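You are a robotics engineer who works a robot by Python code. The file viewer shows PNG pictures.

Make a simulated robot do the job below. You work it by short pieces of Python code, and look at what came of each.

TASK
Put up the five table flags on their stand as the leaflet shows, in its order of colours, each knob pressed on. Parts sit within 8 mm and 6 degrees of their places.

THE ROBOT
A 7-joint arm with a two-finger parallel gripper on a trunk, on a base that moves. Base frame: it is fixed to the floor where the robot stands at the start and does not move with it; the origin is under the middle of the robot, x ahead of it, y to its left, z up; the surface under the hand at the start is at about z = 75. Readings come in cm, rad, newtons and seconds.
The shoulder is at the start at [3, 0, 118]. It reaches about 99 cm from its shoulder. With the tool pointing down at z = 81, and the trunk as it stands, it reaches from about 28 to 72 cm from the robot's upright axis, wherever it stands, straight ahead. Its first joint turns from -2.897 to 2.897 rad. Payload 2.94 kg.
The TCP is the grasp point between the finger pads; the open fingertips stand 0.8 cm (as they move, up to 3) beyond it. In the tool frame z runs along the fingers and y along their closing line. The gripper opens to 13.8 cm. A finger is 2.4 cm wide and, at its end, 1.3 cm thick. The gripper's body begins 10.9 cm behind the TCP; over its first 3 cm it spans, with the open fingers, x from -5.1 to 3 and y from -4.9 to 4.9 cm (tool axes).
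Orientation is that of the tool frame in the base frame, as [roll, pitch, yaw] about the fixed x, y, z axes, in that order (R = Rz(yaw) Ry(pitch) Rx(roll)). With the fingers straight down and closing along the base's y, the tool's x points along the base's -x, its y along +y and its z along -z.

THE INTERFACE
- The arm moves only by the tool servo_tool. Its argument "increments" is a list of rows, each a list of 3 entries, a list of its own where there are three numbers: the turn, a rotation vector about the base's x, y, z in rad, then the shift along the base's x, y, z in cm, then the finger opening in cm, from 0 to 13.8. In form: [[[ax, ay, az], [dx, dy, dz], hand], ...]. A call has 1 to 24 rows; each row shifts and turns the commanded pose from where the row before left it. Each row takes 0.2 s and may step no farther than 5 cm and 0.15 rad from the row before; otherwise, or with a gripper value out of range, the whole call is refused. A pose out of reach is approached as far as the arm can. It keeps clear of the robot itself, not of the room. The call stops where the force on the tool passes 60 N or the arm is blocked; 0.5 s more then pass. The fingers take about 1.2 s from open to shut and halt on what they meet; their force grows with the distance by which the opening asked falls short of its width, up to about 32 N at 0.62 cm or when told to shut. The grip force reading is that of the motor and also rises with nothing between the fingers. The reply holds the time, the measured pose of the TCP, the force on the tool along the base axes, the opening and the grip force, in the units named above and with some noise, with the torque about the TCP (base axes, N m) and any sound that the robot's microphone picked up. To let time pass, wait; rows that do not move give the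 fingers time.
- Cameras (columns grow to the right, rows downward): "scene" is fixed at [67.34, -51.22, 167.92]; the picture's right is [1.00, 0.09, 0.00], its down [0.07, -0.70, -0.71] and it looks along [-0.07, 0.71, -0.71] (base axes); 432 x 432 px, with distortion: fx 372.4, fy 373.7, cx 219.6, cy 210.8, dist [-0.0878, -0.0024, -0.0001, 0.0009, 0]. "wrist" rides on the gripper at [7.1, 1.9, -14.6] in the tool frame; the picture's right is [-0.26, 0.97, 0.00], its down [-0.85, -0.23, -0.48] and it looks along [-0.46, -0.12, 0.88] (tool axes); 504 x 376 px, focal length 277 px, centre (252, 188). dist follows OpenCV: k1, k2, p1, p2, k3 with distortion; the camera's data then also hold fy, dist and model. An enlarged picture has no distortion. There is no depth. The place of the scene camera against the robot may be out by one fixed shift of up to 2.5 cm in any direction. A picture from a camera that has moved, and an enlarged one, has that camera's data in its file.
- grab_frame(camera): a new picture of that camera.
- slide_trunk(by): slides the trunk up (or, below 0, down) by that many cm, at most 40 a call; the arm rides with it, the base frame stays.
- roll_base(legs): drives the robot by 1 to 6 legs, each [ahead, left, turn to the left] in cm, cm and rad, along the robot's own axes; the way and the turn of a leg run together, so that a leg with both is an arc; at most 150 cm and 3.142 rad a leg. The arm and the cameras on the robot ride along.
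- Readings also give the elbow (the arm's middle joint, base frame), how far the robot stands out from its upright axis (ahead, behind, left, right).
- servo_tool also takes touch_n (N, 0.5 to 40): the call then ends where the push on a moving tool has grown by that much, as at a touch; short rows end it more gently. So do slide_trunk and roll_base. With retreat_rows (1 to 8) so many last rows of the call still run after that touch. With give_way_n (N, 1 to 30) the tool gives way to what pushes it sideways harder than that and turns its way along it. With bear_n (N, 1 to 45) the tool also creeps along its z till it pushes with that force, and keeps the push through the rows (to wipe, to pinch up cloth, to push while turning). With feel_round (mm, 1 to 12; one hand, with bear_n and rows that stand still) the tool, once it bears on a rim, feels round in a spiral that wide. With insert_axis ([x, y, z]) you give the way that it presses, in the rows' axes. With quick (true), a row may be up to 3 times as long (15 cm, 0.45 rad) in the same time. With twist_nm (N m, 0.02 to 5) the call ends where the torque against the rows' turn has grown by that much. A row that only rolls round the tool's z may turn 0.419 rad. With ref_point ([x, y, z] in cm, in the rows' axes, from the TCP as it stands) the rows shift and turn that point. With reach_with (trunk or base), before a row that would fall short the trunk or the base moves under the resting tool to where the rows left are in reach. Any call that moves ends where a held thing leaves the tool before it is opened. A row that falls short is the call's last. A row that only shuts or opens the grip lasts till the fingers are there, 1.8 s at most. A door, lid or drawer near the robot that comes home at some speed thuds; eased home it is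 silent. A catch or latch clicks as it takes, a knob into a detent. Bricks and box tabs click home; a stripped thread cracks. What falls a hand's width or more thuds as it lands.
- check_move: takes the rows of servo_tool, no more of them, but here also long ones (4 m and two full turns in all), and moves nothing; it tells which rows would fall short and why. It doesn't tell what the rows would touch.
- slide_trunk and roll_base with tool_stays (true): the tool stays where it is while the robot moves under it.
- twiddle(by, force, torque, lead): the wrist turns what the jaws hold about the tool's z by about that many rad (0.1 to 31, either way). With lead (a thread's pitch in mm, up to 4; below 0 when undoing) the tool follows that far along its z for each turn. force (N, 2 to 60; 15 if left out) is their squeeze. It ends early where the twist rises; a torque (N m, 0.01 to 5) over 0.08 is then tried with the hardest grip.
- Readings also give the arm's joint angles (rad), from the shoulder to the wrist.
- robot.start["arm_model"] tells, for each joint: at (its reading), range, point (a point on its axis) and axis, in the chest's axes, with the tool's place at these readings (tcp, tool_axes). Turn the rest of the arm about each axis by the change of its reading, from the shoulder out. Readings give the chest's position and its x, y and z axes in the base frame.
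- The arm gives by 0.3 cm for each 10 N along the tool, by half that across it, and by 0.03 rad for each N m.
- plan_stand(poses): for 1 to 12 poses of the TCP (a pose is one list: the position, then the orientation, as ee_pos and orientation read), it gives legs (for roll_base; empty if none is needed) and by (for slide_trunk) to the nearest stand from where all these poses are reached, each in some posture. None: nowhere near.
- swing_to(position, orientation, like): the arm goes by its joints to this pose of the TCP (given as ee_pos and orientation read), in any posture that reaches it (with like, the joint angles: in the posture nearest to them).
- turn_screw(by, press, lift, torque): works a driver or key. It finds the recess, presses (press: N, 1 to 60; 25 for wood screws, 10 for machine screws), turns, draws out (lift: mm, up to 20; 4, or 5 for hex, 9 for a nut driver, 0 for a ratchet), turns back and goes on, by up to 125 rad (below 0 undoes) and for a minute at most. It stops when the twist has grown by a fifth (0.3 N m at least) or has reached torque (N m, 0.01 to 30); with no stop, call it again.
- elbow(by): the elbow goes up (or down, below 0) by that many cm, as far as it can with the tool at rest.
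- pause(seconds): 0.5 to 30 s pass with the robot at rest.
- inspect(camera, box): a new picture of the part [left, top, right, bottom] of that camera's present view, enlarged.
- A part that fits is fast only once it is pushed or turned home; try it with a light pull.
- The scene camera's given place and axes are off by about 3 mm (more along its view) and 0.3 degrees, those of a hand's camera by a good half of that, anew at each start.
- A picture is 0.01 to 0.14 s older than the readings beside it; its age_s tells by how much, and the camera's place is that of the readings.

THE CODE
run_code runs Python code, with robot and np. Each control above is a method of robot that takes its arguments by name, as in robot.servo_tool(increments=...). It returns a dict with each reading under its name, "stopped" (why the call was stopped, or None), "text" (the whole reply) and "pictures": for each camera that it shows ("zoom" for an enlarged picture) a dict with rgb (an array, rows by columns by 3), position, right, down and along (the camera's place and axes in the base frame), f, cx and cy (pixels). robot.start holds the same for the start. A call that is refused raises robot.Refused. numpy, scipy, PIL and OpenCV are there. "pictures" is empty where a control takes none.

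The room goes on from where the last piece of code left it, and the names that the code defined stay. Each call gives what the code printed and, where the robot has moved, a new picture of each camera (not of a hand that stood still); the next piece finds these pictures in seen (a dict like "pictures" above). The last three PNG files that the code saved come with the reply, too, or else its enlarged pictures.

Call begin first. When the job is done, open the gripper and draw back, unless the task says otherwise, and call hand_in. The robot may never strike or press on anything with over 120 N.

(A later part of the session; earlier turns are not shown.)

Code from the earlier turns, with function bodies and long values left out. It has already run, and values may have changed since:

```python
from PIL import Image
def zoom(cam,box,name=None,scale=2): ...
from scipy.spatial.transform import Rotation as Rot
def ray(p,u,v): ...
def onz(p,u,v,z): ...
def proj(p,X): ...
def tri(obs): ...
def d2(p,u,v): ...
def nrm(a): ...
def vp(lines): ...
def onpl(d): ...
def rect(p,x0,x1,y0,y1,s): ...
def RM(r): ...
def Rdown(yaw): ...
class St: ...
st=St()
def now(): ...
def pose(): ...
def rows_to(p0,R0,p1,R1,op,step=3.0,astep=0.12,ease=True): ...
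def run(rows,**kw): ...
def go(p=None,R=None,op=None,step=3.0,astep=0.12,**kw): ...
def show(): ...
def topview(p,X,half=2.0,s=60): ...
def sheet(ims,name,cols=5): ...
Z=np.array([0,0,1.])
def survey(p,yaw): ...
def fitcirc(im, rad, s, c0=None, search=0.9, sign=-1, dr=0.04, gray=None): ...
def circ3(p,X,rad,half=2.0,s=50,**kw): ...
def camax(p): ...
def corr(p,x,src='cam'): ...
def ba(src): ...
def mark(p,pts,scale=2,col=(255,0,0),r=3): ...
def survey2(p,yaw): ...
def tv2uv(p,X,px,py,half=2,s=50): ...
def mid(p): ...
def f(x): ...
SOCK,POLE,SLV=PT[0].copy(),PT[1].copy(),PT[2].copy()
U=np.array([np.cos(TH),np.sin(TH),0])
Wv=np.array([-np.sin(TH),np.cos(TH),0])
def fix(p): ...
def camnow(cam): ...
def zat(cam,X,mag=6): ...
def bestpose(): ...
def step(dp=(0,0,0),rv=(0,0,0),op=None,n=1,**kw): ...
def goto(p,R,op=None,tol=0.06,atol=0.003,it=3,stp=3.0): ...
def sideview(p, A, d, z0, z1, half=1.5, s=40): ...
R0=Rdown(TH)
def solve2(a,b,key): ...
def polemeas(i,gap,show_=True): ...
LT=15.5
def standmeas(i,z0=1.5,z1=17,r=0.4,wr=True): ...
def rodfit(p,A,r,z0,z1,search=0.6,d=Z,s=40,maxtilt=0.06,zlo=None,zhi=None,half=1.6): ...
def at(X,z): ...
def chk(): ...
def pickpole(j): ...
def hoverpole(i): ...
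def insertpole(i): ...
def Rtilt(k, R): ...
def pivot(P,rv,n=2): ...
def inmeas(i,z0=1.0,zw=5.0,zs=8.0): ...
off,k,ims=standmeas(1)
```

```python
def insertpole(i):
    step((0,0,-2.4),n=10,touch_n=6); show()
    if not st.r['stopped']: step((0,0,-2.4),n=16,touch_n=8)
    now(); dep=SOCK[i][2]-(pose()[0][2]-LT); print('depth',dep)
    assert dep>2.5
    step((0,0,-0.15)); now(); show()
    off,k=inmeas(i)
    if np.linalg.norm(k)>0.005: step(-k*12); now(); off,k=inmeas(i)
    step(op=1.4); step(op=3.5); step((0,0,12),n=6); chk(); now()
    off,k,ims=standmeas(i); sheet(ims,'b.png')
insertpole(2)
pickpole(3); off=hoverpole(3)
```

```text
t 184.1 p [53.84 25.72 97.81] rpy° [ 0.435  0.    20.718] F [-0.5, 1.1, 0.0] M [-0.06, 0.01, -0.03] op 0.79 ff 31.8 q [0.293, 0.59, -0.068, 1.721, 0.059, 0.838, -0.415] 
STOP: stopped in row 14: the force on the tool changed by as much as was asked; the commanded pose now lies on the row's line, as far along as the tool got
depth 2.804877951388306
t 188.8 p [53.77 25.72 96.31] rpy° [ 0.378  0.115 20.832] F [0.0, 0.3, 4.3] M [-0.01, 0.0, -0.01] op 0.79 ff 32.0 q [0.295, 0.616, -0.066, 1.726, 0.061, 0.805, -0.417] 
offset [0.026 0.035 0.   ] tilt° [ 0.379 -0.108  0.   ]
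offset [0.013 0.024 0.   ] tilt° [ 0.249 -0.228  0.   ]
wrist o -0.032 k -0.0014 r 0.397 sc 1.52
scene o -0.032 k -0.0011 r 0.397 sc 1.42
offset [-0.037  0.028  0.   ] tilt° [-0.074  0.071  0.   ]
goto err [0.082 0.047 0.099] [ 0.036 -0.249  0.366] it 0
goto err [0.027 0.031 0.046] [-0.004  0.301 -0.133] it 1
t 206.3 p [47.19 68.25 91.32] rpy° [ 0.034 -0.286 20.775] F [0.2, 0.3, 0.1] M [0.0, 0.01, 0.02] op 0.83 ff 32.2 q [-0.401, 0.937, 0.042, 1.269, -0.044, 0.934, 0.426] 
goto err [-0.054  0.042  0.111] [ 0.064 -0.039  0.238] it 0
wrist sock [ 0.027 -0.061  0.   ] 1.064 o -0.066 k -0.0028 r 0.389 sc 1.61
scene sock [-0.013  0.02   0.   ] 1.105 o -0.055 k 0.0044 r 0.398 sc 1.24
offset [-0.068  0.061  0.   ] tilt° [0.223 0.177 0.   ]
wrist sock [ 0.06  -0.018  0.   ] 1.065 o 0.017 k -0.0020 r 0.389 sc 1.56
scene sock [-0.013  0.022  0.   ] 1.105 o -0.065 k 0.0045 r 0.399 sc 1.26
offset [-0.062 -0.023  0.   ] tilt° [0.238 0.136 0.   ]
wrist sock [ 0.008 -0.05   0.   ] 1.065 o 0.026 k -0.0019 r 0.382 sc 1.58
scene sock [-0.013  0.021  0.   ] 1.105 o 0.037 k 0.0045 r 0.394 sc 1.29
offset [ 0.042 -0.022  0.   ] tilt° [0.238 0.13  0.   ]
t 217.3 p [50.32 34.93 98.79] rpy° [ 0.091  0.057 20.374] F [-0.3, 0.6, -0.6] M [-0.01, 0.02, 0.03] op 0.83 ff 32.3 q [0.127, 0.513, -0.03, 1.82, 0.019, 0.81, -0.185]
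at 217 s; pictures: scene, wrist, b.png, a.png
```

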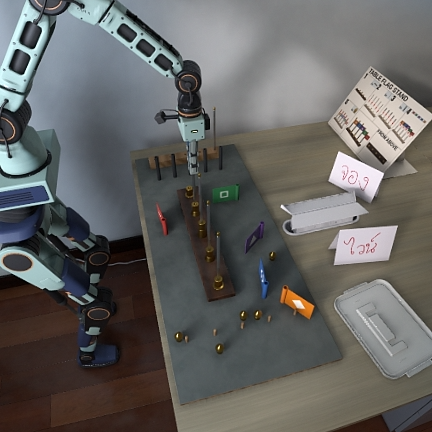

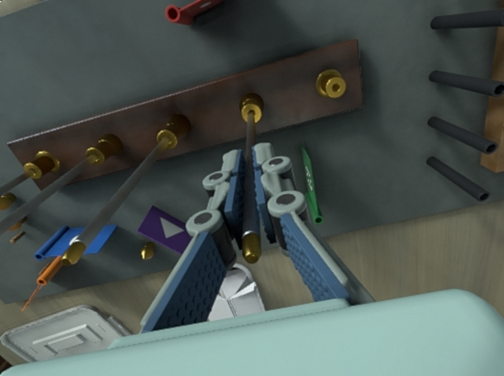

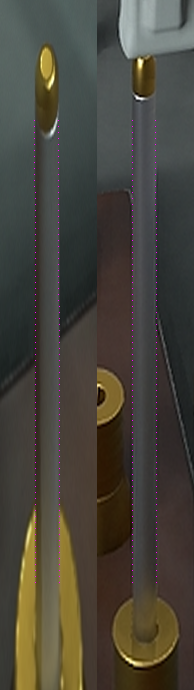

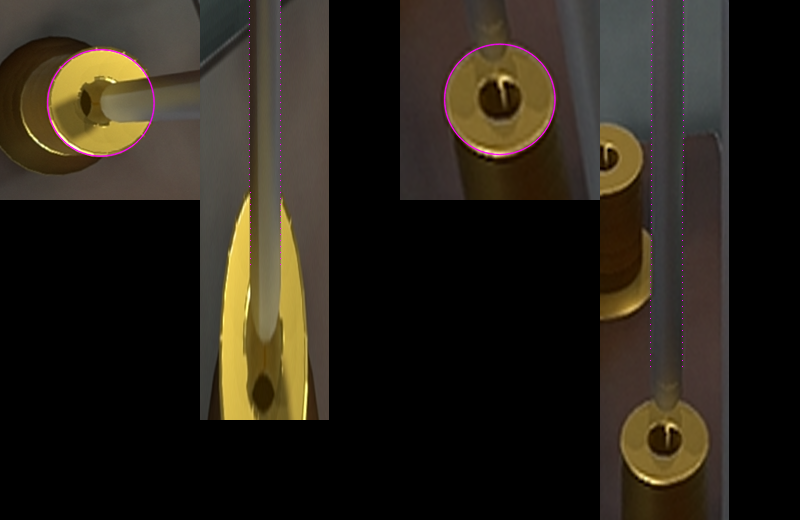

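```python
insertpole(3)
def check(path,R=None):
    p,Q=pose(); rows=[]
    for X in path:
        if isinstance(X,tuple): X,R=X
        rv=Rot.from_matrix((Q if R is None else R)@Q.T).as_rotvec(); rows.append([list(map(float,rv)),list(map(float,X-p)),float(st.op)]); p=X; Q=Q if R is None else R
    print(robot.check_move(increments=rows)['text'])
check([at(POLE[4],108),at(POLE[4],91.3),at(SLV[4],100),at(SLV[4],86.5)],R0)
```

```text
t 219.8 p [50.26 35.01 96.32] rpy° [ 0.091  0.057 20.374] F [-0.1, -0.3, -0.2] M [0.0, 0.0, 0.02] op 0.83 ff 31.6 q [0.127, 0.555, -0.028, 1.833, 0.021, 0.756, -0.185] 
STOP: stopped in row 14: the force on the tool changed by as much as was asked; the commanded pose now lies on the row's line, as far along as the tool got
depth 2.864216129324035
t 224.5 p [50.32 35.12 94.87] rpy° [ 0.091  0.057 20.374] F [-0.2, -0.4, 4.7] M [0.0, 0.05, -0.03] op 0.83 ff 31.7 q [0.129, 0.583, -0.026, 1.836, 0.023, 0.723, -0.185] 
offset [0.022 0.024 0.   ] tilt° [0.549 0.23  0.   ]
offset [0.018 0.029 0.   ] tilt° [-0.013  0.026  0.   ]
wrist o -0.106 k -0.0313 r 0.406 sc 1.47
scene o -0.008 k -0.0083 r 0.399 sc 1.38
offset [-0.027  0.104  0.   ] tilt° [-0.808  1.726  0.   ]
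every row is in reach
at 230 s; pictures: scene, wrist, a.png, b.png
```

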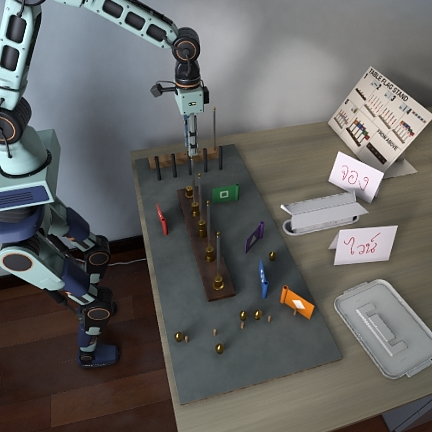

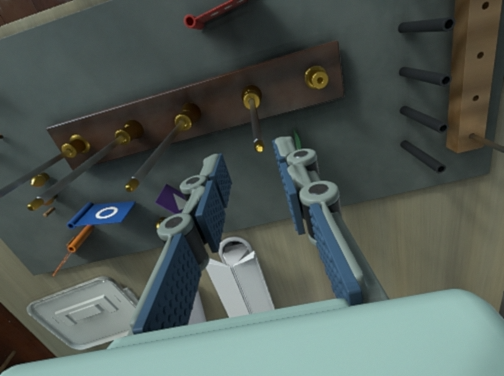

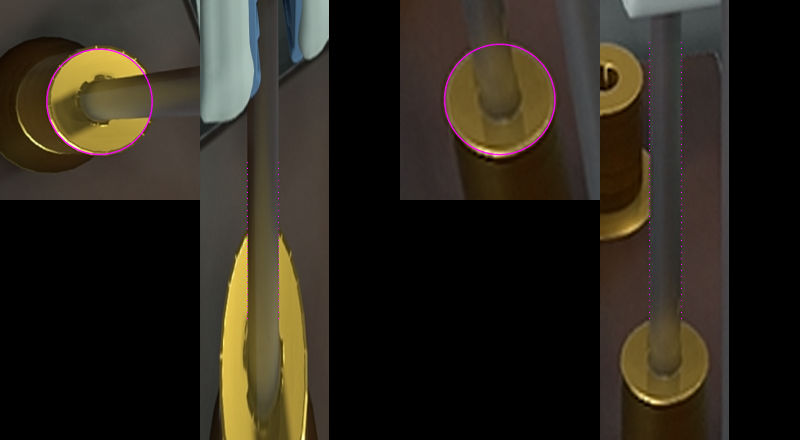

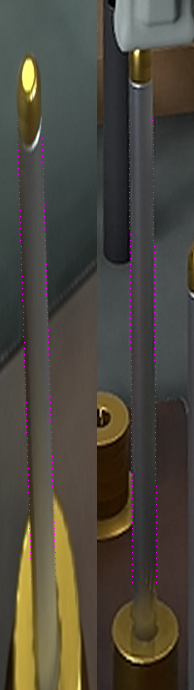

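```python
pickpole(4); off=hoverpole(4)
```

```text
goto err [0.05  0.02  0.005] [-0.181 -0.069 -0.019] it 0
goto err [-0.054 -0.136 -0.069] [-0.29   0.007 -0.024] it 1
t 241.9 p [52.87 70.5  91.44] rpy° [ 0.32  -0.115 20.66 ] F [0.6, -0.9, 0.1] M [-0.06, 0.0, -0.04] op 0.8 ff 31.7 q [-0.37, 1.115, 0.042, 0.904, -0.038, 1.121, 0.38] 
goto err [ 0.068  0.077 -0.103] [-0.347 -0.026  0.176] it 0
wrist sock [-0.048  0.039  0.   ] 1.055 o -0.014 k 0.0027 r 0.393 sc 1.52
scene sock [-0.014  0.02   0.   ] 1.11 o -0.077 k -0.0021 r 0.396 sc 1.20
offset [-0.079  0.005  0.   ] tilt° [-0.091 -0.166  0.   ]
wrist sock [-0.057 -0.012  0.   ] 1.065 o -0.034 k 0.0029 r 0.395 sc 1.50
scene sock [-0.014  0.021  0.   ] 1.11 o -0.055 k -0.0030 r 0.395 sc 1.20
offset [-0.062  0.028  0.   ] tilt° [-0.14  -0.184  0.   ]
wrist sock [-0.112 -0.022  0.   ] 1.056 o -0.013 k 0.0022 r 0.389 sc 1.52
scene sock [-0.015  0.022  0.   ] 1.111 o 0.023 k -0.0024 r 0.391 sc 1.23
offset [0.02  0.016 0.   ] tilt° [-0.111 -0.14   0.   ]
t 252.8 p [46.6  44.01 97.38] rpy° [ 0.378 -0.057 20.489] F [0.1, 0.5, 0.1] M [0.04, 0.01, -0.01] op 0.8 ff 32.3 q [-0.038, 0.518, 0.016, 1.859, -0.002, 0.763, 0.033]
at 253 s; pictures: scene, wrist, a.png
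```

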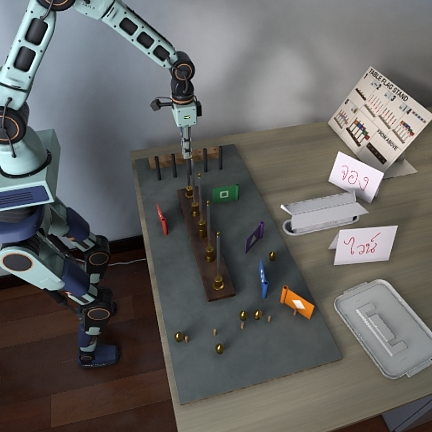

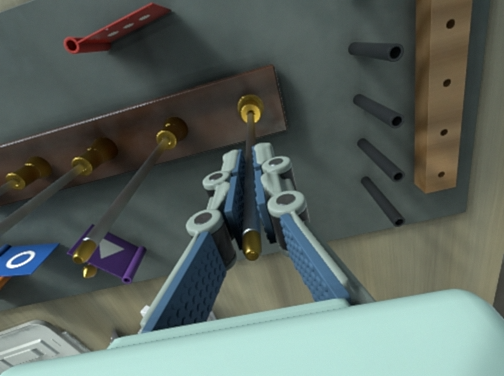

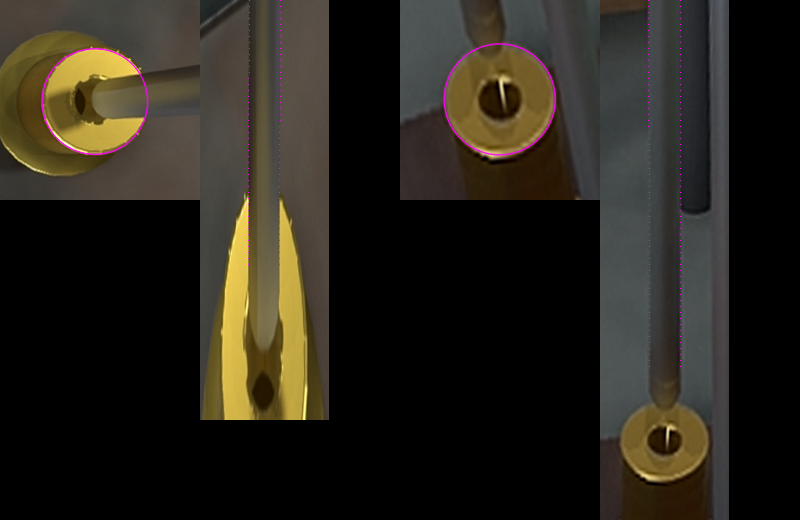

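```python
insertpole(4)
go(at(pose()[0],108),R0); chk()
go(at(SLV[0],108),R0); chk()
goto(SLV[0]+Z*4.5,R0,op=3.5,it=2); show()
w=zat('wrist',SLV[0],3); p,R=pose()
P,R_,e,im=circ3(w,SLV[0],0.66,sign=1,search=0.5); print(P-SLV[0],R_,e)
sheet([mark(w,[p+R[:,2]*k for k in range(0,6)],1.5),im],'a.png')
check([at(SOCK[0],115),at(SOCK[1],116),at(SOCK[2],116)],R0)
```

```text
t 255.2 p [46.82 44.12 94.86] rpy° [ 0.378 -0.057 20.489] F [0.1, 0.1, 0.4] M [0.02, -0.02, 0.0] op 0.8 ff 32.4 q [-0.038, 0.567, 0.014, 1.869, -0.002, 0.705, 0.033] 
STOP: stopped in row 12: the force on the tool changed by as much as was asked; the commanded pose now lies on the row's line, as far along as the tool got
depth 2.6544680118199153
t 259.8 p [46.71 44.1  93.58] rpy° [ 0.263 -0.229 20.374] F [0.2, 0.0, 5.1] M [0.0, -0.05, -0.02] op 0.8 ff 31.6 q [-0.04, 0.59, 0.014, 1.876, -0.003, 0.672, 0.035] 
offset [0.029 0.03  0.   ] tilt° [-0.105 -0.269  0.   ]
offset [0.032 0.039 0.   ] tilt° [ 0.016 -0.363  0.   ]
wrist o -0.118 k 0.0001 r 0.398 sc 1.38
scene o -0.003 k -0.0031 r 0.392 sc 1.32
offset [-0.027  0.116  0.   ] tilt° [-0.174 -0.024  0.   ]
goto err [ 0.06   0.045 -0.002] [-0.022 -0.042 -0.241] it 1
t 271.0 p [33.53 53.56 90.93] rpy° [ 0.149  0.115 20.89 ] F [0.4, -0.1, -0.1] M [0.02, -0.01, 0.02] op 3.42 ff 0.0 q [-0.321, 0.543, 0.084, 2.098, -0.087, 0.503, 0.442] 
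[-0.146 -0.06   0.   ] 0.6933060247895579 0.013266460982887448
every row is in reach
at 271 s; pictures: scene, wrist, b.png, a.png
```

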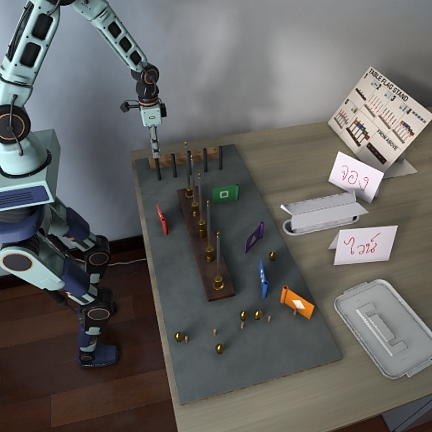

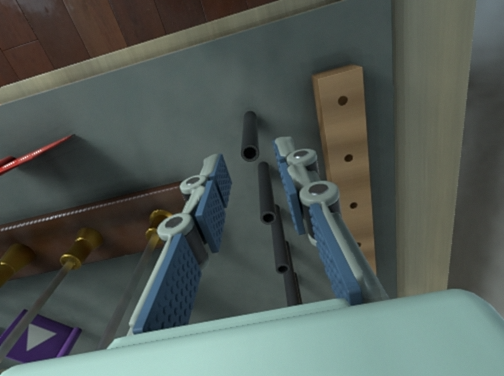

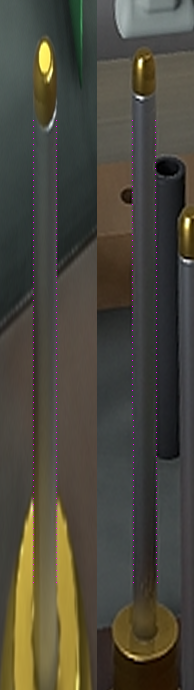

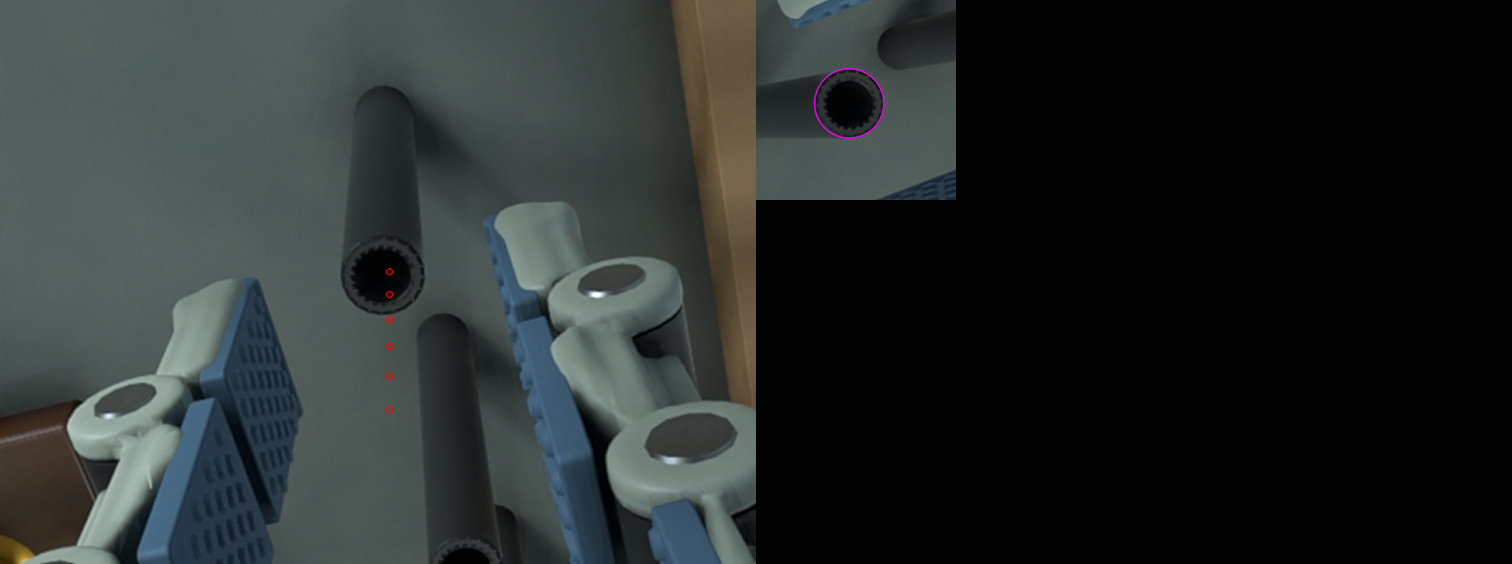

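```python
def grabsleeve(j):
    goto(SLV[j]-Z*0.4,R0,stp=1.5,it=2); chk()
    step(op=2.1); step(op=0); now(); show()
    assert 1.1<st.r['opening']<1.55
    step((0,0,3.0),n=6,touch_n=8); chk()
    go(at(pose()[0],116),R0); chk(); now()
grabsleeve(0); show()
p,R=pose()
sc=zat('scene',p-Z*7,6); w=zat('wrist',p-Z*5,3)
pts=[p+R[:,2]*k for k in range(0,12,1)]
sheet([mark(w,pts,1.5),mark(sc,pts,2)],'a.png')
```

```text
goto err [ 0.109 -0.026  0.09 ] [-0.104  0.125 -0.205] it 1
t 276.3 p [33.46 53.61 85.9 ] rpy° [ 0.149 -0.115 20.89 ] F [-0.4, -0.2, 0.8] M [0.03, -0.02, -0.02] op 1.4 ff 31.6 q [-0.339, 0.663, 0.065, 2.093, -0.101, 0.387, 0.457] 
t 280.9 p [ 33.52  53.49 115.93] rpy° [ 0.263  0.172 20.489] F [-0.7, -0.2, -0.1] M [-0.03, -0.02, 0.03] op 1.4 ff 31.7 q [-0.281, 0.119, 0.119, 1.845, -0.007, 1.182, 0.384]
at 281 s; pictures: scene, wrist, a.png
```

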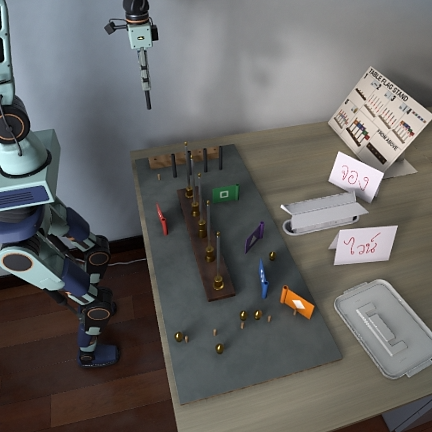

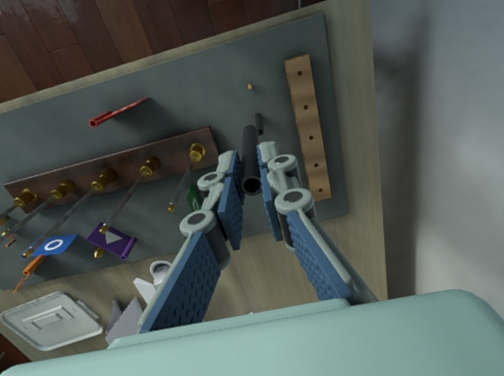

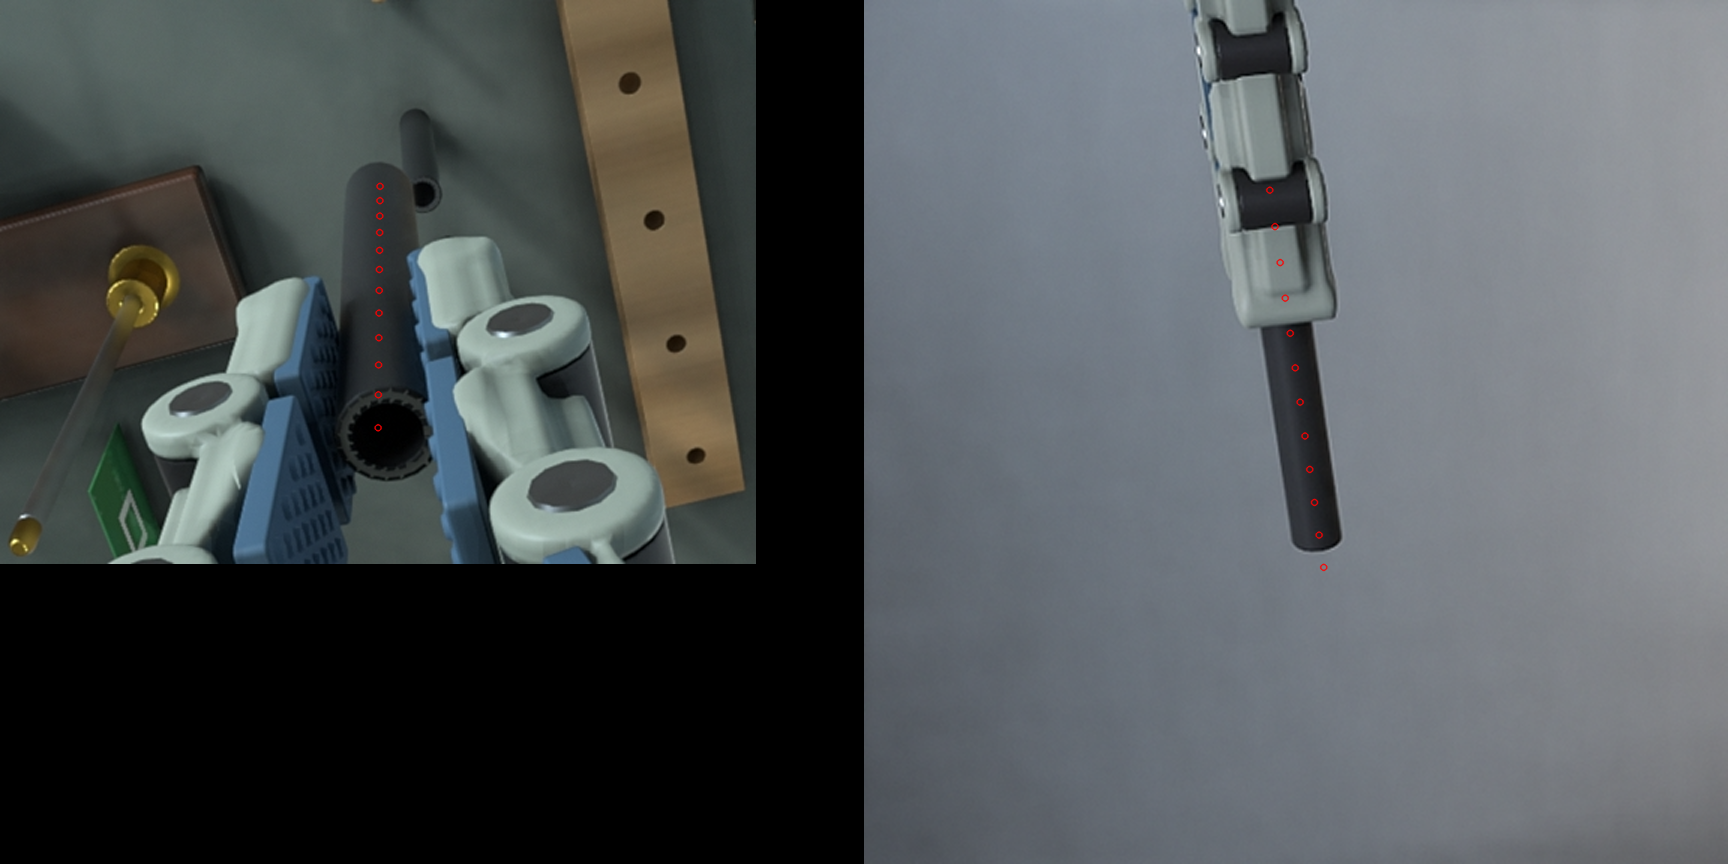

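```python
HP=19.25
def tubemeas(i,gap,rt=0.7,pw=(-14,-3.5),ps=(-15,-2),tw=3.3,ts_=5.5,name='a.png',quiet=False):
    T=SOCK[i]+Z*HP; po={};tu={};ims=[]
    for cam,mag,pr,top,cen in(('wrist',4,pw,tw,-2),('scene',6,ps,ts_,-4)):
        p=zat(cam,T+Z*cen,mag)
        po[cam]=a=rodfit(p,T,0.4,pr[0],pr[1],search=0.9,zlo=pr[0],zhi=0.5,s=40,half=1.8)
        tu[cam]=b=rodfit(p,T,rt,gap+0.4,gap+top,search=0.9,maxtilt=0.03,zlo=0.5,zhi=gap+7,s=40,half=1.8)
        ims.append(np.vstack([b['im'],a['im']]))
        if not quiet: print(cam,'pole o %.3f k %.4f r %.3f sc %.2f | tube o %.3f k %.4f r %.3f sc %.2f'%(a['o'],a['k'],a['r'],a['sc'],b['o'],b['k'],b['r'],b['sc']))
        b['ob']=b['o']+b['k']*(gap+0.5)
    tip=solve2(po['wrist'],po['scene'],'o'); kp=solve2(po['wrist'],po['scene'],'k'); tb=solve2(tu['wrist'],tu['scene'],'ob'); kt=solve2(tu['wrist'],tu['scene'],'k')
    print('tip',tip,'tilt°',np.degrees(kp),'tube-tip',tb-tip,'tube tilt°',np.degrees(kt)); sheet(ims,name)
    return tb-tip,tip,kp,kt
LS=10.1
go(at(SOCK[0],116),R0); chk()
goto(SOCK[0]+Z*(HP+LS+0.8),R0,stp=2,it=1); show()
off,tip,kp,kt=tubemeas(0,0.8)
```

```text
goto err [-0.014 -0.029  0.063] [ 0.063  0.053 -0.403] it 0
t 287.4 p [ 60.44   7.5  110.85] rpy° [-0.023  0.057 21.004] F [-0.2, -1.1, 0.1] M [0.02, 0.03, 0.03] op 1.4 ff 31.8 q [0.529, 0.705, -0.215, 1.121, 0.143, 1.33, -0.756] 
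wrist pole o -0.007 k 0.0003 r 0.398 sc 1.39 | tube o -0.014 k -0.0110 r 0.688 sc 1.62
scene pole o -0.019 k -0.0013 r 0.398 sc 1.57 | tube o 0.023 k -0.0085 r 0.683 sc 1.60
tip [-0.019  0.006  0.   ] tilt° [-0.074 -0.025  0.   ] tube-tip [0.029 0.024 0.   ] tube tilt° [-0.546  0.585  0.   ]
at 287 s; pictures: scene, wrist, a.png
```

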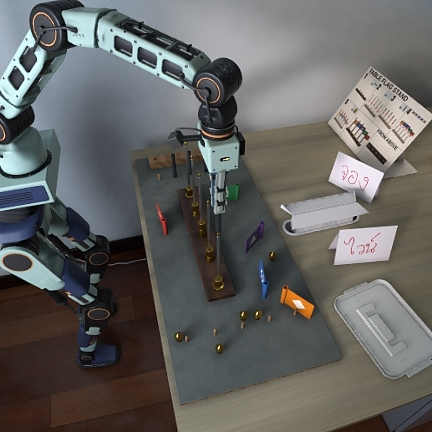

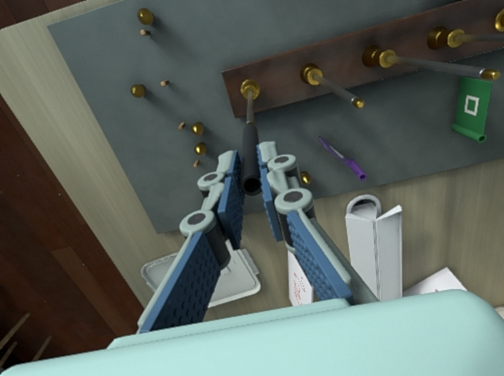

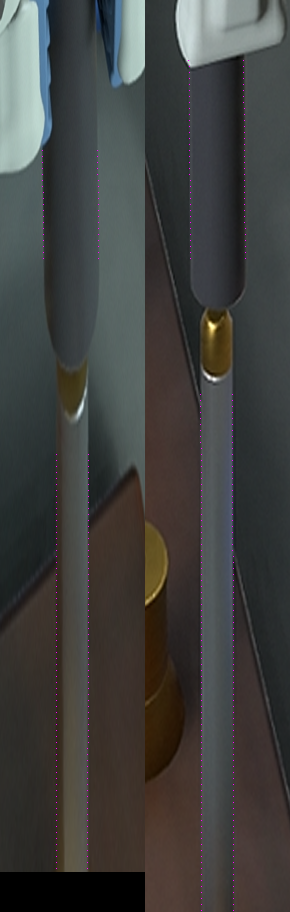

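```python
def aligntube(i,gap,L,**kw):
    off,tip,kp,kt=tubemeas(i,gap,**kw)
    if np.linalg.norm(kt)>0.005 and np.linalg.norm(kt)<0.04 and np.linalg.norm(off)<1.0:
        pivot(pose()[0]-Z*L,np.cross(kt,Z),n=1); step(-off); now(); off,tip,kp,kt=tubemeas(i,gap,quiet=True,**kw)
    for it in range(4):
        if np.linalg.norm(off)<0.06 or np.linalg.norm(off)>1.0: break
        step(-off*(1 if np.linalg.norm(off)>0.15 else 0.7)); now(); off,tip,kp,kt=tubemeas(i,gap,quiet=True,**kw)
    return off,tip
off,tip=aligntube(0,0.8,LS)
step((0,0,-3),n=12,touch_n=5); show()
if not st.r['stopped']:
    step(-tip+Z*-3,n=6,touch_n=5); show()
if not st.r['stopped']:
    step((0,0,-12),n=20,touch_n=5); show()
now(); print('bottom over socket',pose()[0][2]-LS-SOCK[0][2])
```

```text
wrist pole o -0.011 k -0.0001 r 0.398 sc 1.37 | tube o -0.013 k -0.0114 r 0.689 sc 1.60
scene pole o -0.019 k -0.0014 r 0.398 sc 1.57 | tube o 0.024 k -0.0086 r 0.683 sc 1.60
tip [-0.02   0.009  0.   ] tilt° [-0.079 -0.002  0.   ] tube-tip [0.03 0.02 0.  ] tube tilt° [-0.556  0.608  0.   ]
tip [-0.021  0.008  0.   ] tilt° [-0.09   0.084  0.   ] tube-tip [-0.005  0.022  0.   ] tube tilt° [0.041 0.172 0.   ]
t 291.6 p [ 60.65   7.5  107.98] rpy° [ 0.55   0.286 20.89 ] F [-0.2, -0.8, -0.5] M [0.0, -0.02, 0.01] op 1.4 ff 32.1 q [0.534, 0.737, -0.208, 1.15, 0.15, 1.279, -0.763] 
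t 293.3 p [ 60.6    7.49 105.02] rpy° [ 0.55   0.286 20.89 ] F [0.5, 0.2, -0.5] M [0.0, 0.0, -0.02] op 1.4 ff 31.1 q [0.536, 0.763, -0.202, 1.192, 0.154, 1.213, -0.766] 
t 298.5 p [60.53  7.26 92.9 ] rpy° [ 0.55   0.286 20.89 ] F [0.4, 0.5, 0.2] M [0.0, 0.02, -0.01] op 1.4 ff 31.5 q [0.546, 0.909, -0.175, 1.285, 0.173, 0.974, -0.782] 
bottom over socket 2.0143387563020383
at 299 s; pictures: scene, wrist, a.png
```

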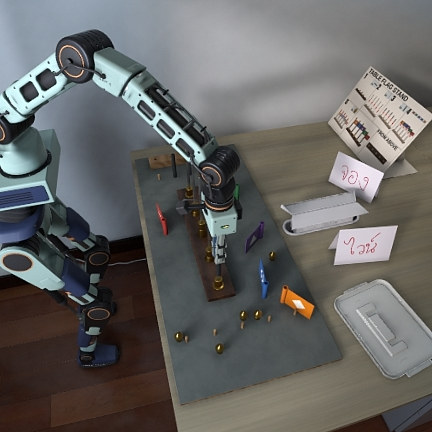

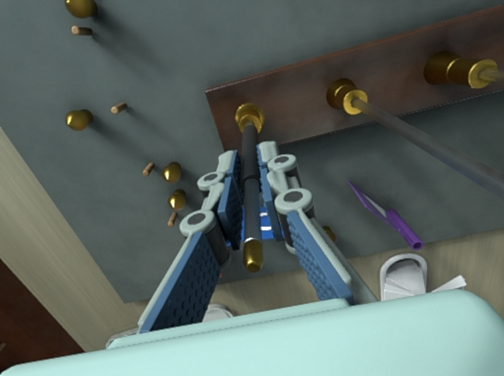

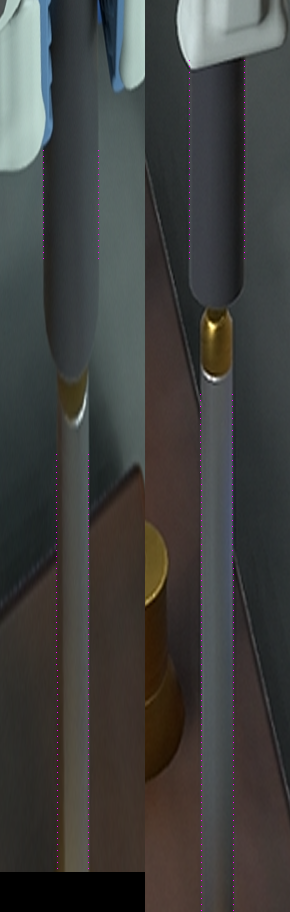

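```python
def seatsleeve(i):
    if not st.r['stopped']: step((0,0,-3),n=15,touch_n=5)
    now(); g=pose()[0][2]-LS-SOCK[i][2]; print('bottom over socket',g); show()
    assert abs(g)<0.4
    step(op=2.0); step(op=3.5); go(at(pose()[0],108),None,step=2); chk(); now()
    p=zat('scene',SOCK[i]+Z*10,5); Image.fromarray(p['rgb']).save('b.png')
seatsleeve(0)
def fetchsleeve(j,i):
    go(at(SLV[j],108),R0,op=3.5); chk()
    goto(SLV[j]+Z*4.5,R0,it=1); chk()
    grabsleeve(j)
    go(at(SOCK[i],116),R0); chk()
    goto(SOCK[i]+Z*(HP+LS+0.8),R0,stp=2,it=1); chk()
    return aligntube(i,0.8,LS)
off,tip=fetchsleeve(1,1)
```

```text
STOP: stopped in row 13: the force on the tool changed by as much as was asked; the commanded pose now lies on the row's line, as far along as the tool got
bottom over socket 0.014338756302038291
t 302.6 p [60.72  7.35 90.92] rpy° [ 0.55   0.286 20.89 ] F [-0.1, 1.6, 0.2] M [0.01, -0.02, 0.02] op 1.4 ff 32.0 q [0.55, 0.941, -0.169, 1.286, 0.175, 0.939, -0.784] 
goto err [ 0.05  -0.087 -0.063] [-0.325 -0.092 -0.17 ] it 0
goto err [-0.034 -0.018  0.025] [-0.011  0.059  0.081] it 1
t 319.4 p [39.21 55.72 85.97] rpy° [ 0.091 -0.057 21.176] F [-0.1, -0.7, 1.0] M [0.03, 0.0, 0.02] op 1.4 ff 31.7 q [-0.332, 0.745, 0.019, 1.888, -0.028, 0.506, 0.34] 
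goto err [-0.122  0.02   0.211] [-0.004  0.273 -0.056] it 0
wrist pole o 0.023 k -0.0018 r 0.387 sc 1.39 | tube o 0.017 k -0.0072 r 0.683 sc 1.32
scene pole o -0.048 k 0.0002 r 0.402 sc 1.52 | tube o -0.021 k -0.0102 r 0.680 sc 1.53
tip [-0.044 -0.027  0.   ] tilt° [-0.003  0.102  0.   ] tube-tip [0.011 0.017 0.   ] tube tilt° [-0.635  0.353  0.   ]
tip [-0.046 -0.011  0.   ] tilt° [0.015 0.003 0.   ] tube-tip [-0.157 -0.01   0.   ] tube tilt° [0.681 0.019 0.   ]
tip [-0.044 -0.031  0.   ] tilt° [ 0.016 -0.044  0.   ] tube-tip [0.057 0.032 0.   ] tube tilt° [ 0.606 -0.25   0.   ]
tip [-0.043 -0.031  0.   ] tilt° [ 0.022 -0.04   0.   ] tube-tip [0.056 0.031 0.   ] tube tilt° [ 0.617 -0.332  0.   ]
tip [-0.062  0.107  0.   ] tilt° [ 0.013 -0.015  0.   ] tube-tip [-0.037  0.003  0.   ] tube tilt° [ 0.439 -0.448  0.   ]
at 334 s; pictures: scene, wrist, b.png, a.png
```

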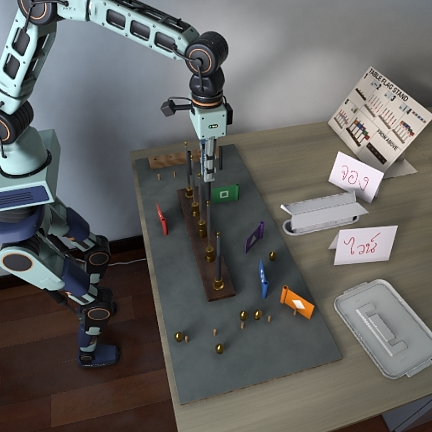

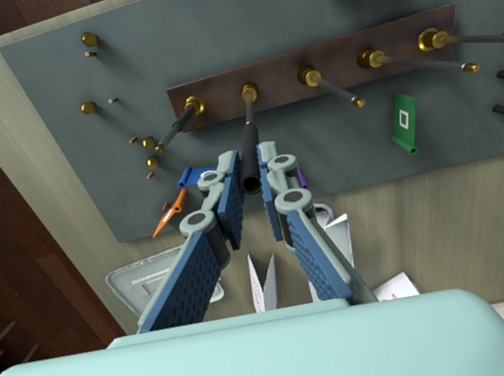

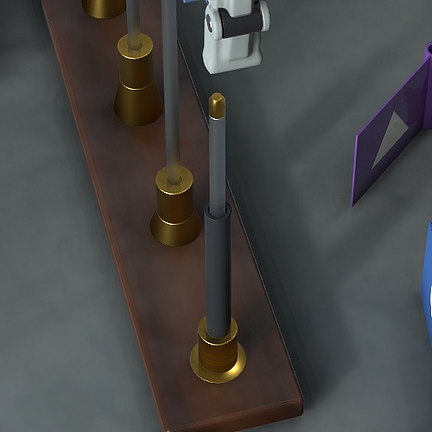

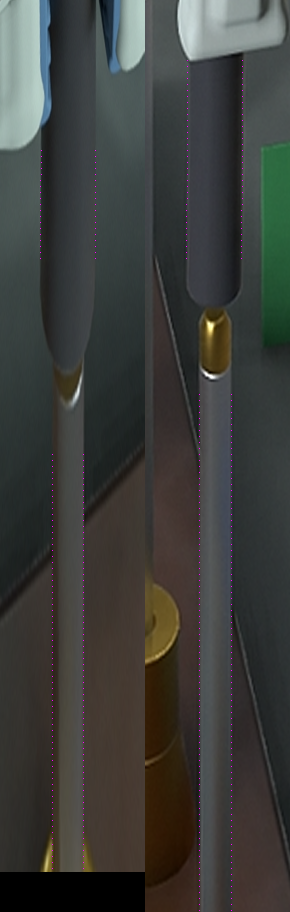

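```python
def slidesleeve(i,tip):
    if np.linalg.norm(tip)<0.2: tip=tip*0
    step((0,0,-3),n=12,touch_n=5); show(); chk()
    step(-tip+Z*-3,n=6,touch_n=5); show(); chk()
    step((0,0,-12),n=20,touch_n=5); show(); chk()
    seatsleeve(i)
slidesleeve(1,tip)
off,tip=fetchsleeve(2,2)
```

```text
t 336.7 p [ 57.31  16.53 109.39] rpy° [ 0.836  0.573 20.718] F [0.0, -0.2, -0.7] M [0.04, 0.01, -0.01] op 1.4 ff 31.7 q [0.358, 0.569, -0.232, 1.4, 0.14, 1.204, -0.628] 
t 338.3 p [ 57.29  16.58 106.32] rpy° [ 0.836  0.573 20.718] F [-0.6, -0.5, -0.5] M [0.02, -0.02, -0.03] op 1.4 ff 32.0 q [0.358, 0.595, -0.225, 1.447, 0.145, 1.131, -0.634] 
t 343.4 p [57.27 16.68 94.39] rpy° [ 0.836  0.573 20.718] F [0.5, -0.6, -0.4] M [0.0, 0.0, -0.01] op 1.4 ff 32.1 q [0.38, 0.757, -0.19, 1.539, 0.178, 0.878, -0.658] 
STOP: stopped in row 13: the force on the tool changed by as much as was asked; the commanded pose now lies on the row's line, as far along as the tool got
bottom over socket 0.03673530771411038
t 347.0 p [57.28 16.56 92.35] rpy° [ 0.836  0.573 20.718] F [0.4, 0.0, 0.1] M [-0.02, 0.01, -0.02] op 1.4 ff 32.2 q [0.386, 0.791, -0.183, 1.543, 0.183, 0.84, -0.663] 
goto err [ 0.045 -0.079 -0.033] [-0.071  0.069  0.029] it 0
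goto err [ 0.    -0.021  0.036] [ 0.083 -0.062  0.05 ] it 1
t 362.7 p [44.74 57.83 85.92] rpy° [ 0.034  0.115 20.603] F [0.0, 0.3, -0.3] M [0.01, 0.0, -0.02] op 1.38 ff 31.8 q [-0.333, 0.845, -0.03, 1.662, 0.04, 0.639, 0.258] 
goto err [ 0.117 -0.001  0.039] [-0.075 -0.151  0.013] it 0
wrist pole o -0.085 k -0.0021 r 0.394 sc 1.47 | tube o -0.027 k -0.0094 r 0.706 sc 1.55
scene pole o -0.051 k -0.0016 r 0.392 sc 1.29 | tube o -0.086 k -0.0062 r 0.655 sc 1.55
tip [-0.065  0.079  0.   ] tilt° [-0.114  0.112  0.   ] tube-tip [-0.035 -0.048  0.   ] tube tilt° [-0.444  0.501  0.   ]
tip [-0.066  0.1    0.   ] tilt° [-0.103  0.104  0.   ] tube-tip [ 0.066 -0.059  0.   ] tube tilt° [-0.249 -0.092  0.   ]
tip [-0.071  0.131  0.   ] tilt° [-0.091  0.041  0.   ] tube-tip [0.053 0.066 0.   ] tube tilt° [-0.225 -0.135  0.   ]
tip [-0.063  0.069  0.   ] tilt° [-0.116  0.099  0.   ] tube-tip [-0.03  -0.057  0.   ] tube tilt° [-0.278 -0.097  0.   ]
tip [-0.062  0.059  0.   ] tilt° [-0.108  0.064  0.   ] tube-tip [-0.035 -0.045  0.   ] tube tilt° [-0.269 -0.187  0.   ]
at 377 s; pictures: scene, wrist, b.png, a.png
```

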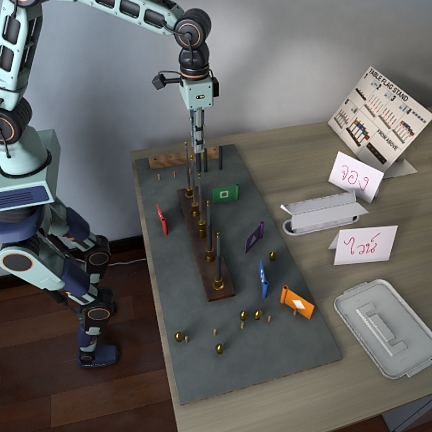

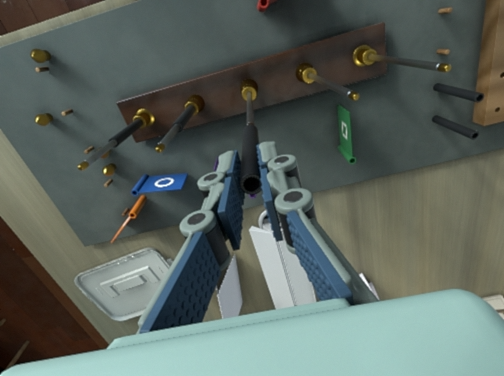

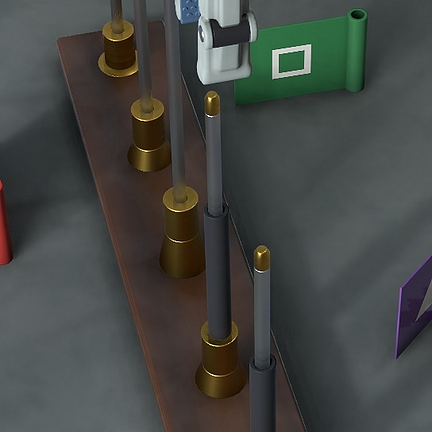

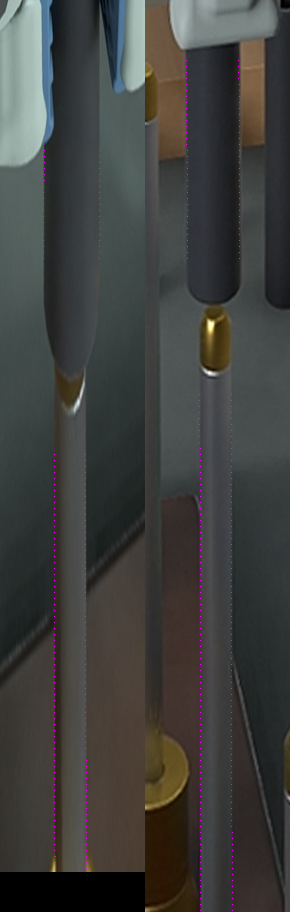

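```python
slidesleeve(2,tip)
off,tip=fetchsleeve(3,3)
```

```text
t 379.5 p [ 53.55  25.79 110.75] rpy° [ 0.664 -0.115 20.66 ] F [0.2, 1.2, -0.9] M [-0.05, 0.01, 0.0] op 1.38 ff 31.9 q [0.18, 0.422, -0.223, 1.588, 0.113, 1.148, -0.454] 
t 381.1 p [ 53.47  25.6  107.79] rpy° [ 0.664 -0.115 20.603] F [0.4, 0.3, -0.1] M [-0.04, -0.02, 0.0] op 1.38 ff 31.8 q [0.183, 0.454, -0.218, 1.632, 0.122, 1.073, -0.461] 
t 386.4 p [53.53 25.76 95.75] rpy° [ 0.664 -0.115 20.603] F [-0.3, -0.6, -0.2] M [-0.01, 0.0, 0.02] op 1.38 ff 31.8 q [0.211, 0.625, -0.182, 1.738, 0.164, 0.798, -0.496] 
STOP: stopped in row 13: the force on the tool changed by as much as was asked; the commanded pose now lies on the row's line, as far along as the tool got
bottom over socket 0.11512204861170972
t 390.0 p [53.62 25.86 93.84] rpy° [ 0.664 -0.115 20.603] F [0.2, -0.7, -0.1] M [0.0, -0.01, -0.02] op 1.38 ff 31.7 q [0.218, 0.663, -0.173, 1.742, 0.171, 0.756, -0.503] 
goto err [0.025 0.048 0.116] [0.083 0.177 0.006] it 0
goto err [-0.057  0.002 -0.103] [ 0.091  0.132 -0.072] it 1
t 405.5 p [50.47 59.94 86.05] rpy° [-0.034 -0.057 20.775] F [0.0, -0.2, -0.2] M [0.01, 0.0, 0.01] op 1.41 ff 32.0 q [-0.321, 0.962, -0.059, 1.403, 0.066, 0.778, 0.216] 
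goto err [-0.031 -0.104 -0.048] [-0.201 -0.274 -0.011] it 0
wrist pole o -0.730 k -0.0304 r 0.410 sc 1.43 | tube o -0.146 k -0.0036 r 0.700 sc 1.37
scene pole o -0.165 k -0.0089 r 0.401 sc 1.18 | tube o -0.129 k 0.0054 r 0.676 sc 1.69
tip [-0.3    0.708  0.   ] tilt° [-0.832  1.68   0.   ] tube-tip [ 0.149 -0.569  0.   ] tube tilt° [0.271 0.231 0.   ]
tip [-0.295  0.696  0.   ] tilt° [-0.815  1.655  0.   ] tube-tip [ 0.025 -0.112  0.   ] tube tilt° [-0.201  0.029  0.   ]
tip [-0.283  0.629  0.   ] tilt° [-0.82   1.658  0.   ] tube-tip [0.018 0.001 0.   ] tube tilt° [-0.309  0.283  0.   ]
at 417 s; pictures: scene, wrist, b.png, a.png
```

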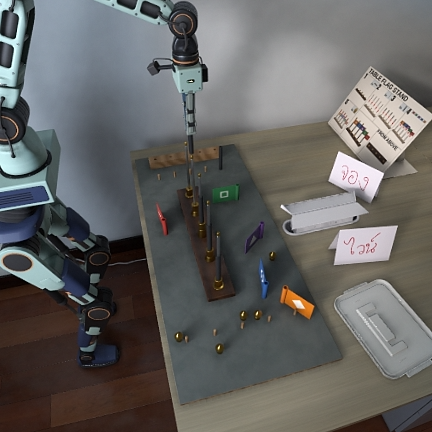

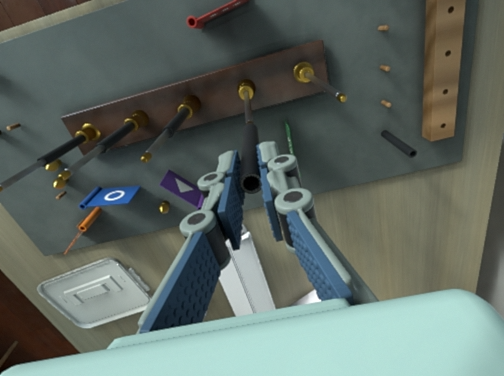

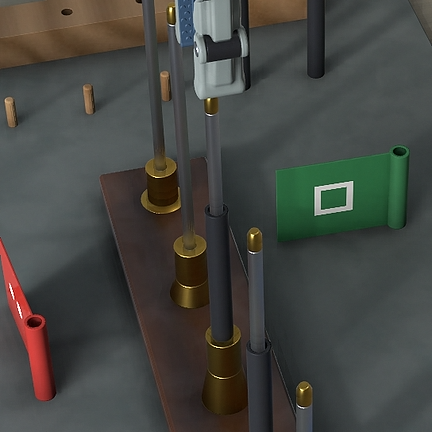

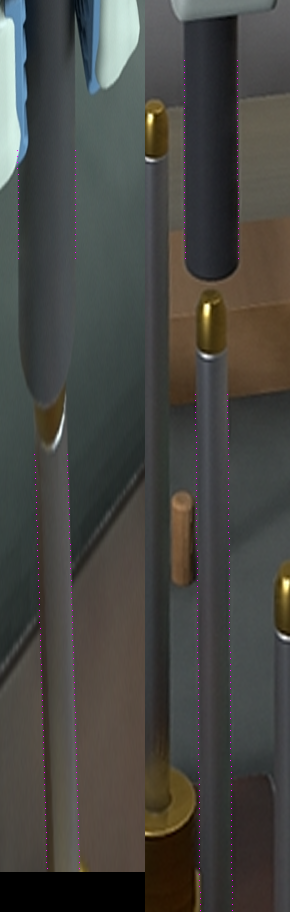

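```python
slidesleeve(3,tip)
off,tip=fetchsleeve(4,4)
```

```text
t 419.6 p [ 49.92  35.53 109.41] rpy° [ 0.32  -0.344 20.718] F [0.2, 0.9, -0.8] M [0.0, 0.0, -0.01] op 1.41 ff 31.9 q [-0.003, 0.356, -0.178, 1.723, 0.077, 1.065, -0.225] 
t 421.2 p [ 50.15  34.83 106.37] rpy° [ 0.32  -0.229 20.718] F [-0.3, 0.8, -0.2] M [-0.02, -0.02, -0.01] op 1.41 ff 32.1 q [0.012, 0.396, -0.176, 1.756, 0.087, 0.993, -0.246] 
t 426.4 p [50.14 34.85 94.35] rpy° [ 0.32  -0.229 20.718] F [0.4, 0.3, 1.0] M [0.0, 0.02, -0.03] op 1.41 ff 32.3 q [0.023, 0.595, -0.166, 1.847, 0.152, 0.709, -0.3] 
STOP: stopped in row 13: the force on the tool changed by as much as was asked; the commanded pose now lies on the row's line, as far along as the tool got
bottom over socket 0.1457838706759702
t 430.0 p [50.24 34.97 92.48] rpy° [ 0.206 -0.344 20.718] F [0.5, -0.7, -0.5] M [-0.01, 0.0, 0.0] op 1.41 ff 32.4 q [0.03, 0.635, -0.157, 1.85, 0.159, 0.665, -0.305] 
goto err [ 0.032  0.016 -0.033] [-0.091  0.043 -0.07 ] it 0
goto err [-0.023 -0.034 -0.1  ] [-0.027  0.042 -0.014] it 1
t 444.7 p [56.11 62.   86.03] rpy° [-0.32   0.115 20.775] F [0.5, -0.1, -0.1] M [-0.01, -0.02, -0.01] op 1.41 ff 31.8 q [-0.304, 1.115, -0.087, 1.075, 0.089, 0.958, 0.192] 
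goto err [ 0.06  -0.072 -0.082] [ 0.13   0.084 -0.073] it 0
wrist pole o -0.128 k 0.0003 r 0.394 sc 1.30 | tube o -0.196 k 0.0047 r 0.701 sc 1.66
scene pole o -0.051 k -0.0032 r 0.394 sc 1.31 | tube o -0.073 k -0.0037 r 0.677 sc 1.79
tip [-0.077  0.123  0.   ] tilt° [-0.18  -0.033  0.   ] tube-tip [-0.04   0.059  0.   ] tube tilt° [-0.161 -0.28   0.   ]
tip [-0.077  0.121  0.   ] tilt° [-0.183 -0.019  0.   ] tube-tip [-0.039  0.06   0.   ] tube tilt° [-0.13  -0.418  0.   ]
tip [-0.059  0.029  0.   ] tilt° [-0.191  0.006  0.   ] tube-tip [ 0.068 -0.028  0.   ] tube tilt° [-0.031 -0.464  0.   ]
tip [-0.067  0.074  0.   ] tilt° [-0.185  0.003  0.   ] tube-tip [-0.029 -0.038  0.   ] tube tilt° [-0.084 -0.757  0.   ]
at 456 s; pictures: scene, wrist, b.png, a.png
```

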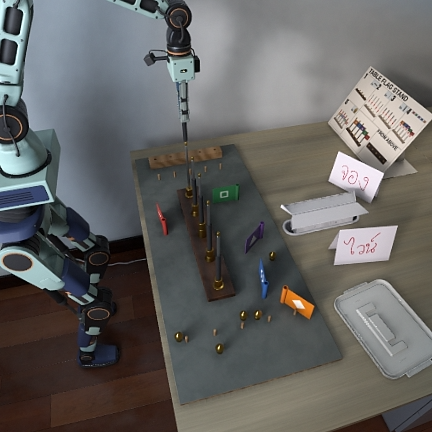

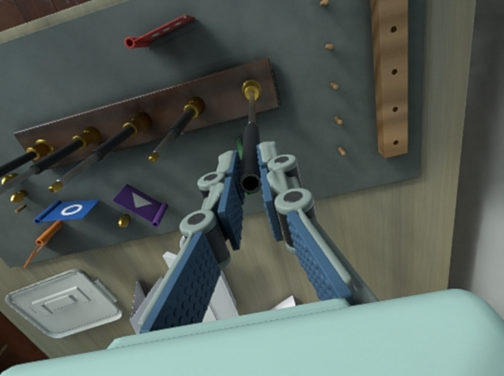

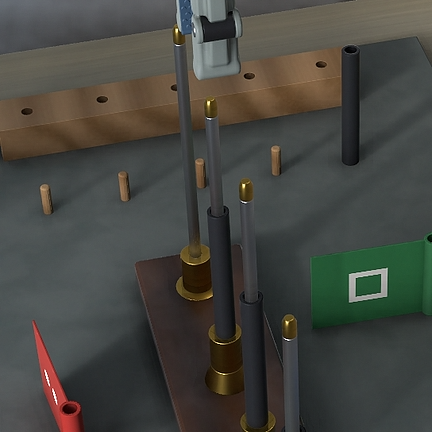

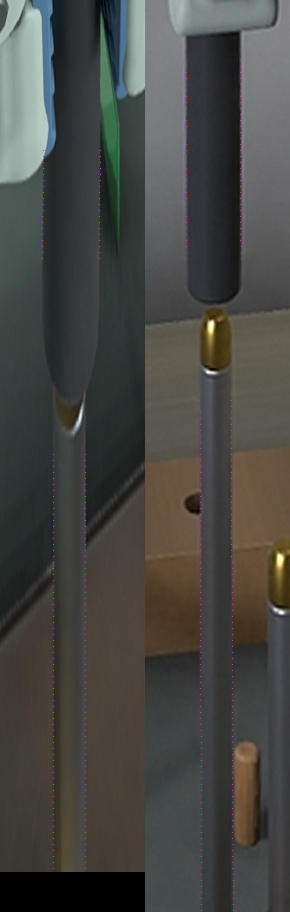

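```python
slidesleeve(4,tip)
go(at(SOCK[4]+Wv*8-U*5,112),R0); now()
FL0=dict(red=[41.8,27.3],green=[63.4,46],purple=[72,28.5],blue=[73.3,6.3],orange=[78.7,5])
FZ={};ims=[]
for n,xy in FL0.items():
    X=np.array([*xy,82.8]); p=zat('scene',X-Z*2,6); FZ[n]=p; ims.append(topview(p,X,11,20))
sheet(ims,'a.png',3)
```

```text
t 459.0 p [ 46.69  44.16 107.98] rpy° [-0.091  0.    20.718] F [0.3, -0.3, -0.1] M [0.03, 0.0, -0.01] op 1.41 ff 32.2 q [-0.188, 0.363, -0.166, 1.759, 0.068, 1.025, -0.026] 
t 460.6 p [ 46.63  44.   104.91] rpy° [-0.149  0.115 20.718] F [0.2, -1.1, 0.0] M [0.01, -0.02, -0.02] op 1.41 ff 30.7 q [-0.185, 0.403, -0.161, 1.798, 0.077, 0.948, -0.033] 
t 465.8 p [46.67 44.19 93.05] rpy° [-0.149  0.    20.718] F [-0.2, 0.0, -1.1] M [0.03, 0.0, 0.01] op 1.41 ff 31.4 q [-0.155, 0.607, -0.126, 1.876, 0.115, 0.667, -0.063] 
STOP: stopped in row 12: the force on the tool changed by as much as was asked; the commanded pose now lies on the row's line, as far along as the tool got
bottom over socket 0.16553198818007786
t 469.2 p [46.9  44.19 91.1 ] rpy° [-0.149  0.    20.718] F [0.2, 0.4, 0.1] M [-0.02, -0.01, 0.02] op 1.41 ff 31.7 q [-0.15, 0.646, -0.119, 1.876, 0.12, 0.625, -0.066]
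at 475 s; pictures: scene, wrist, b.png, a.png
```

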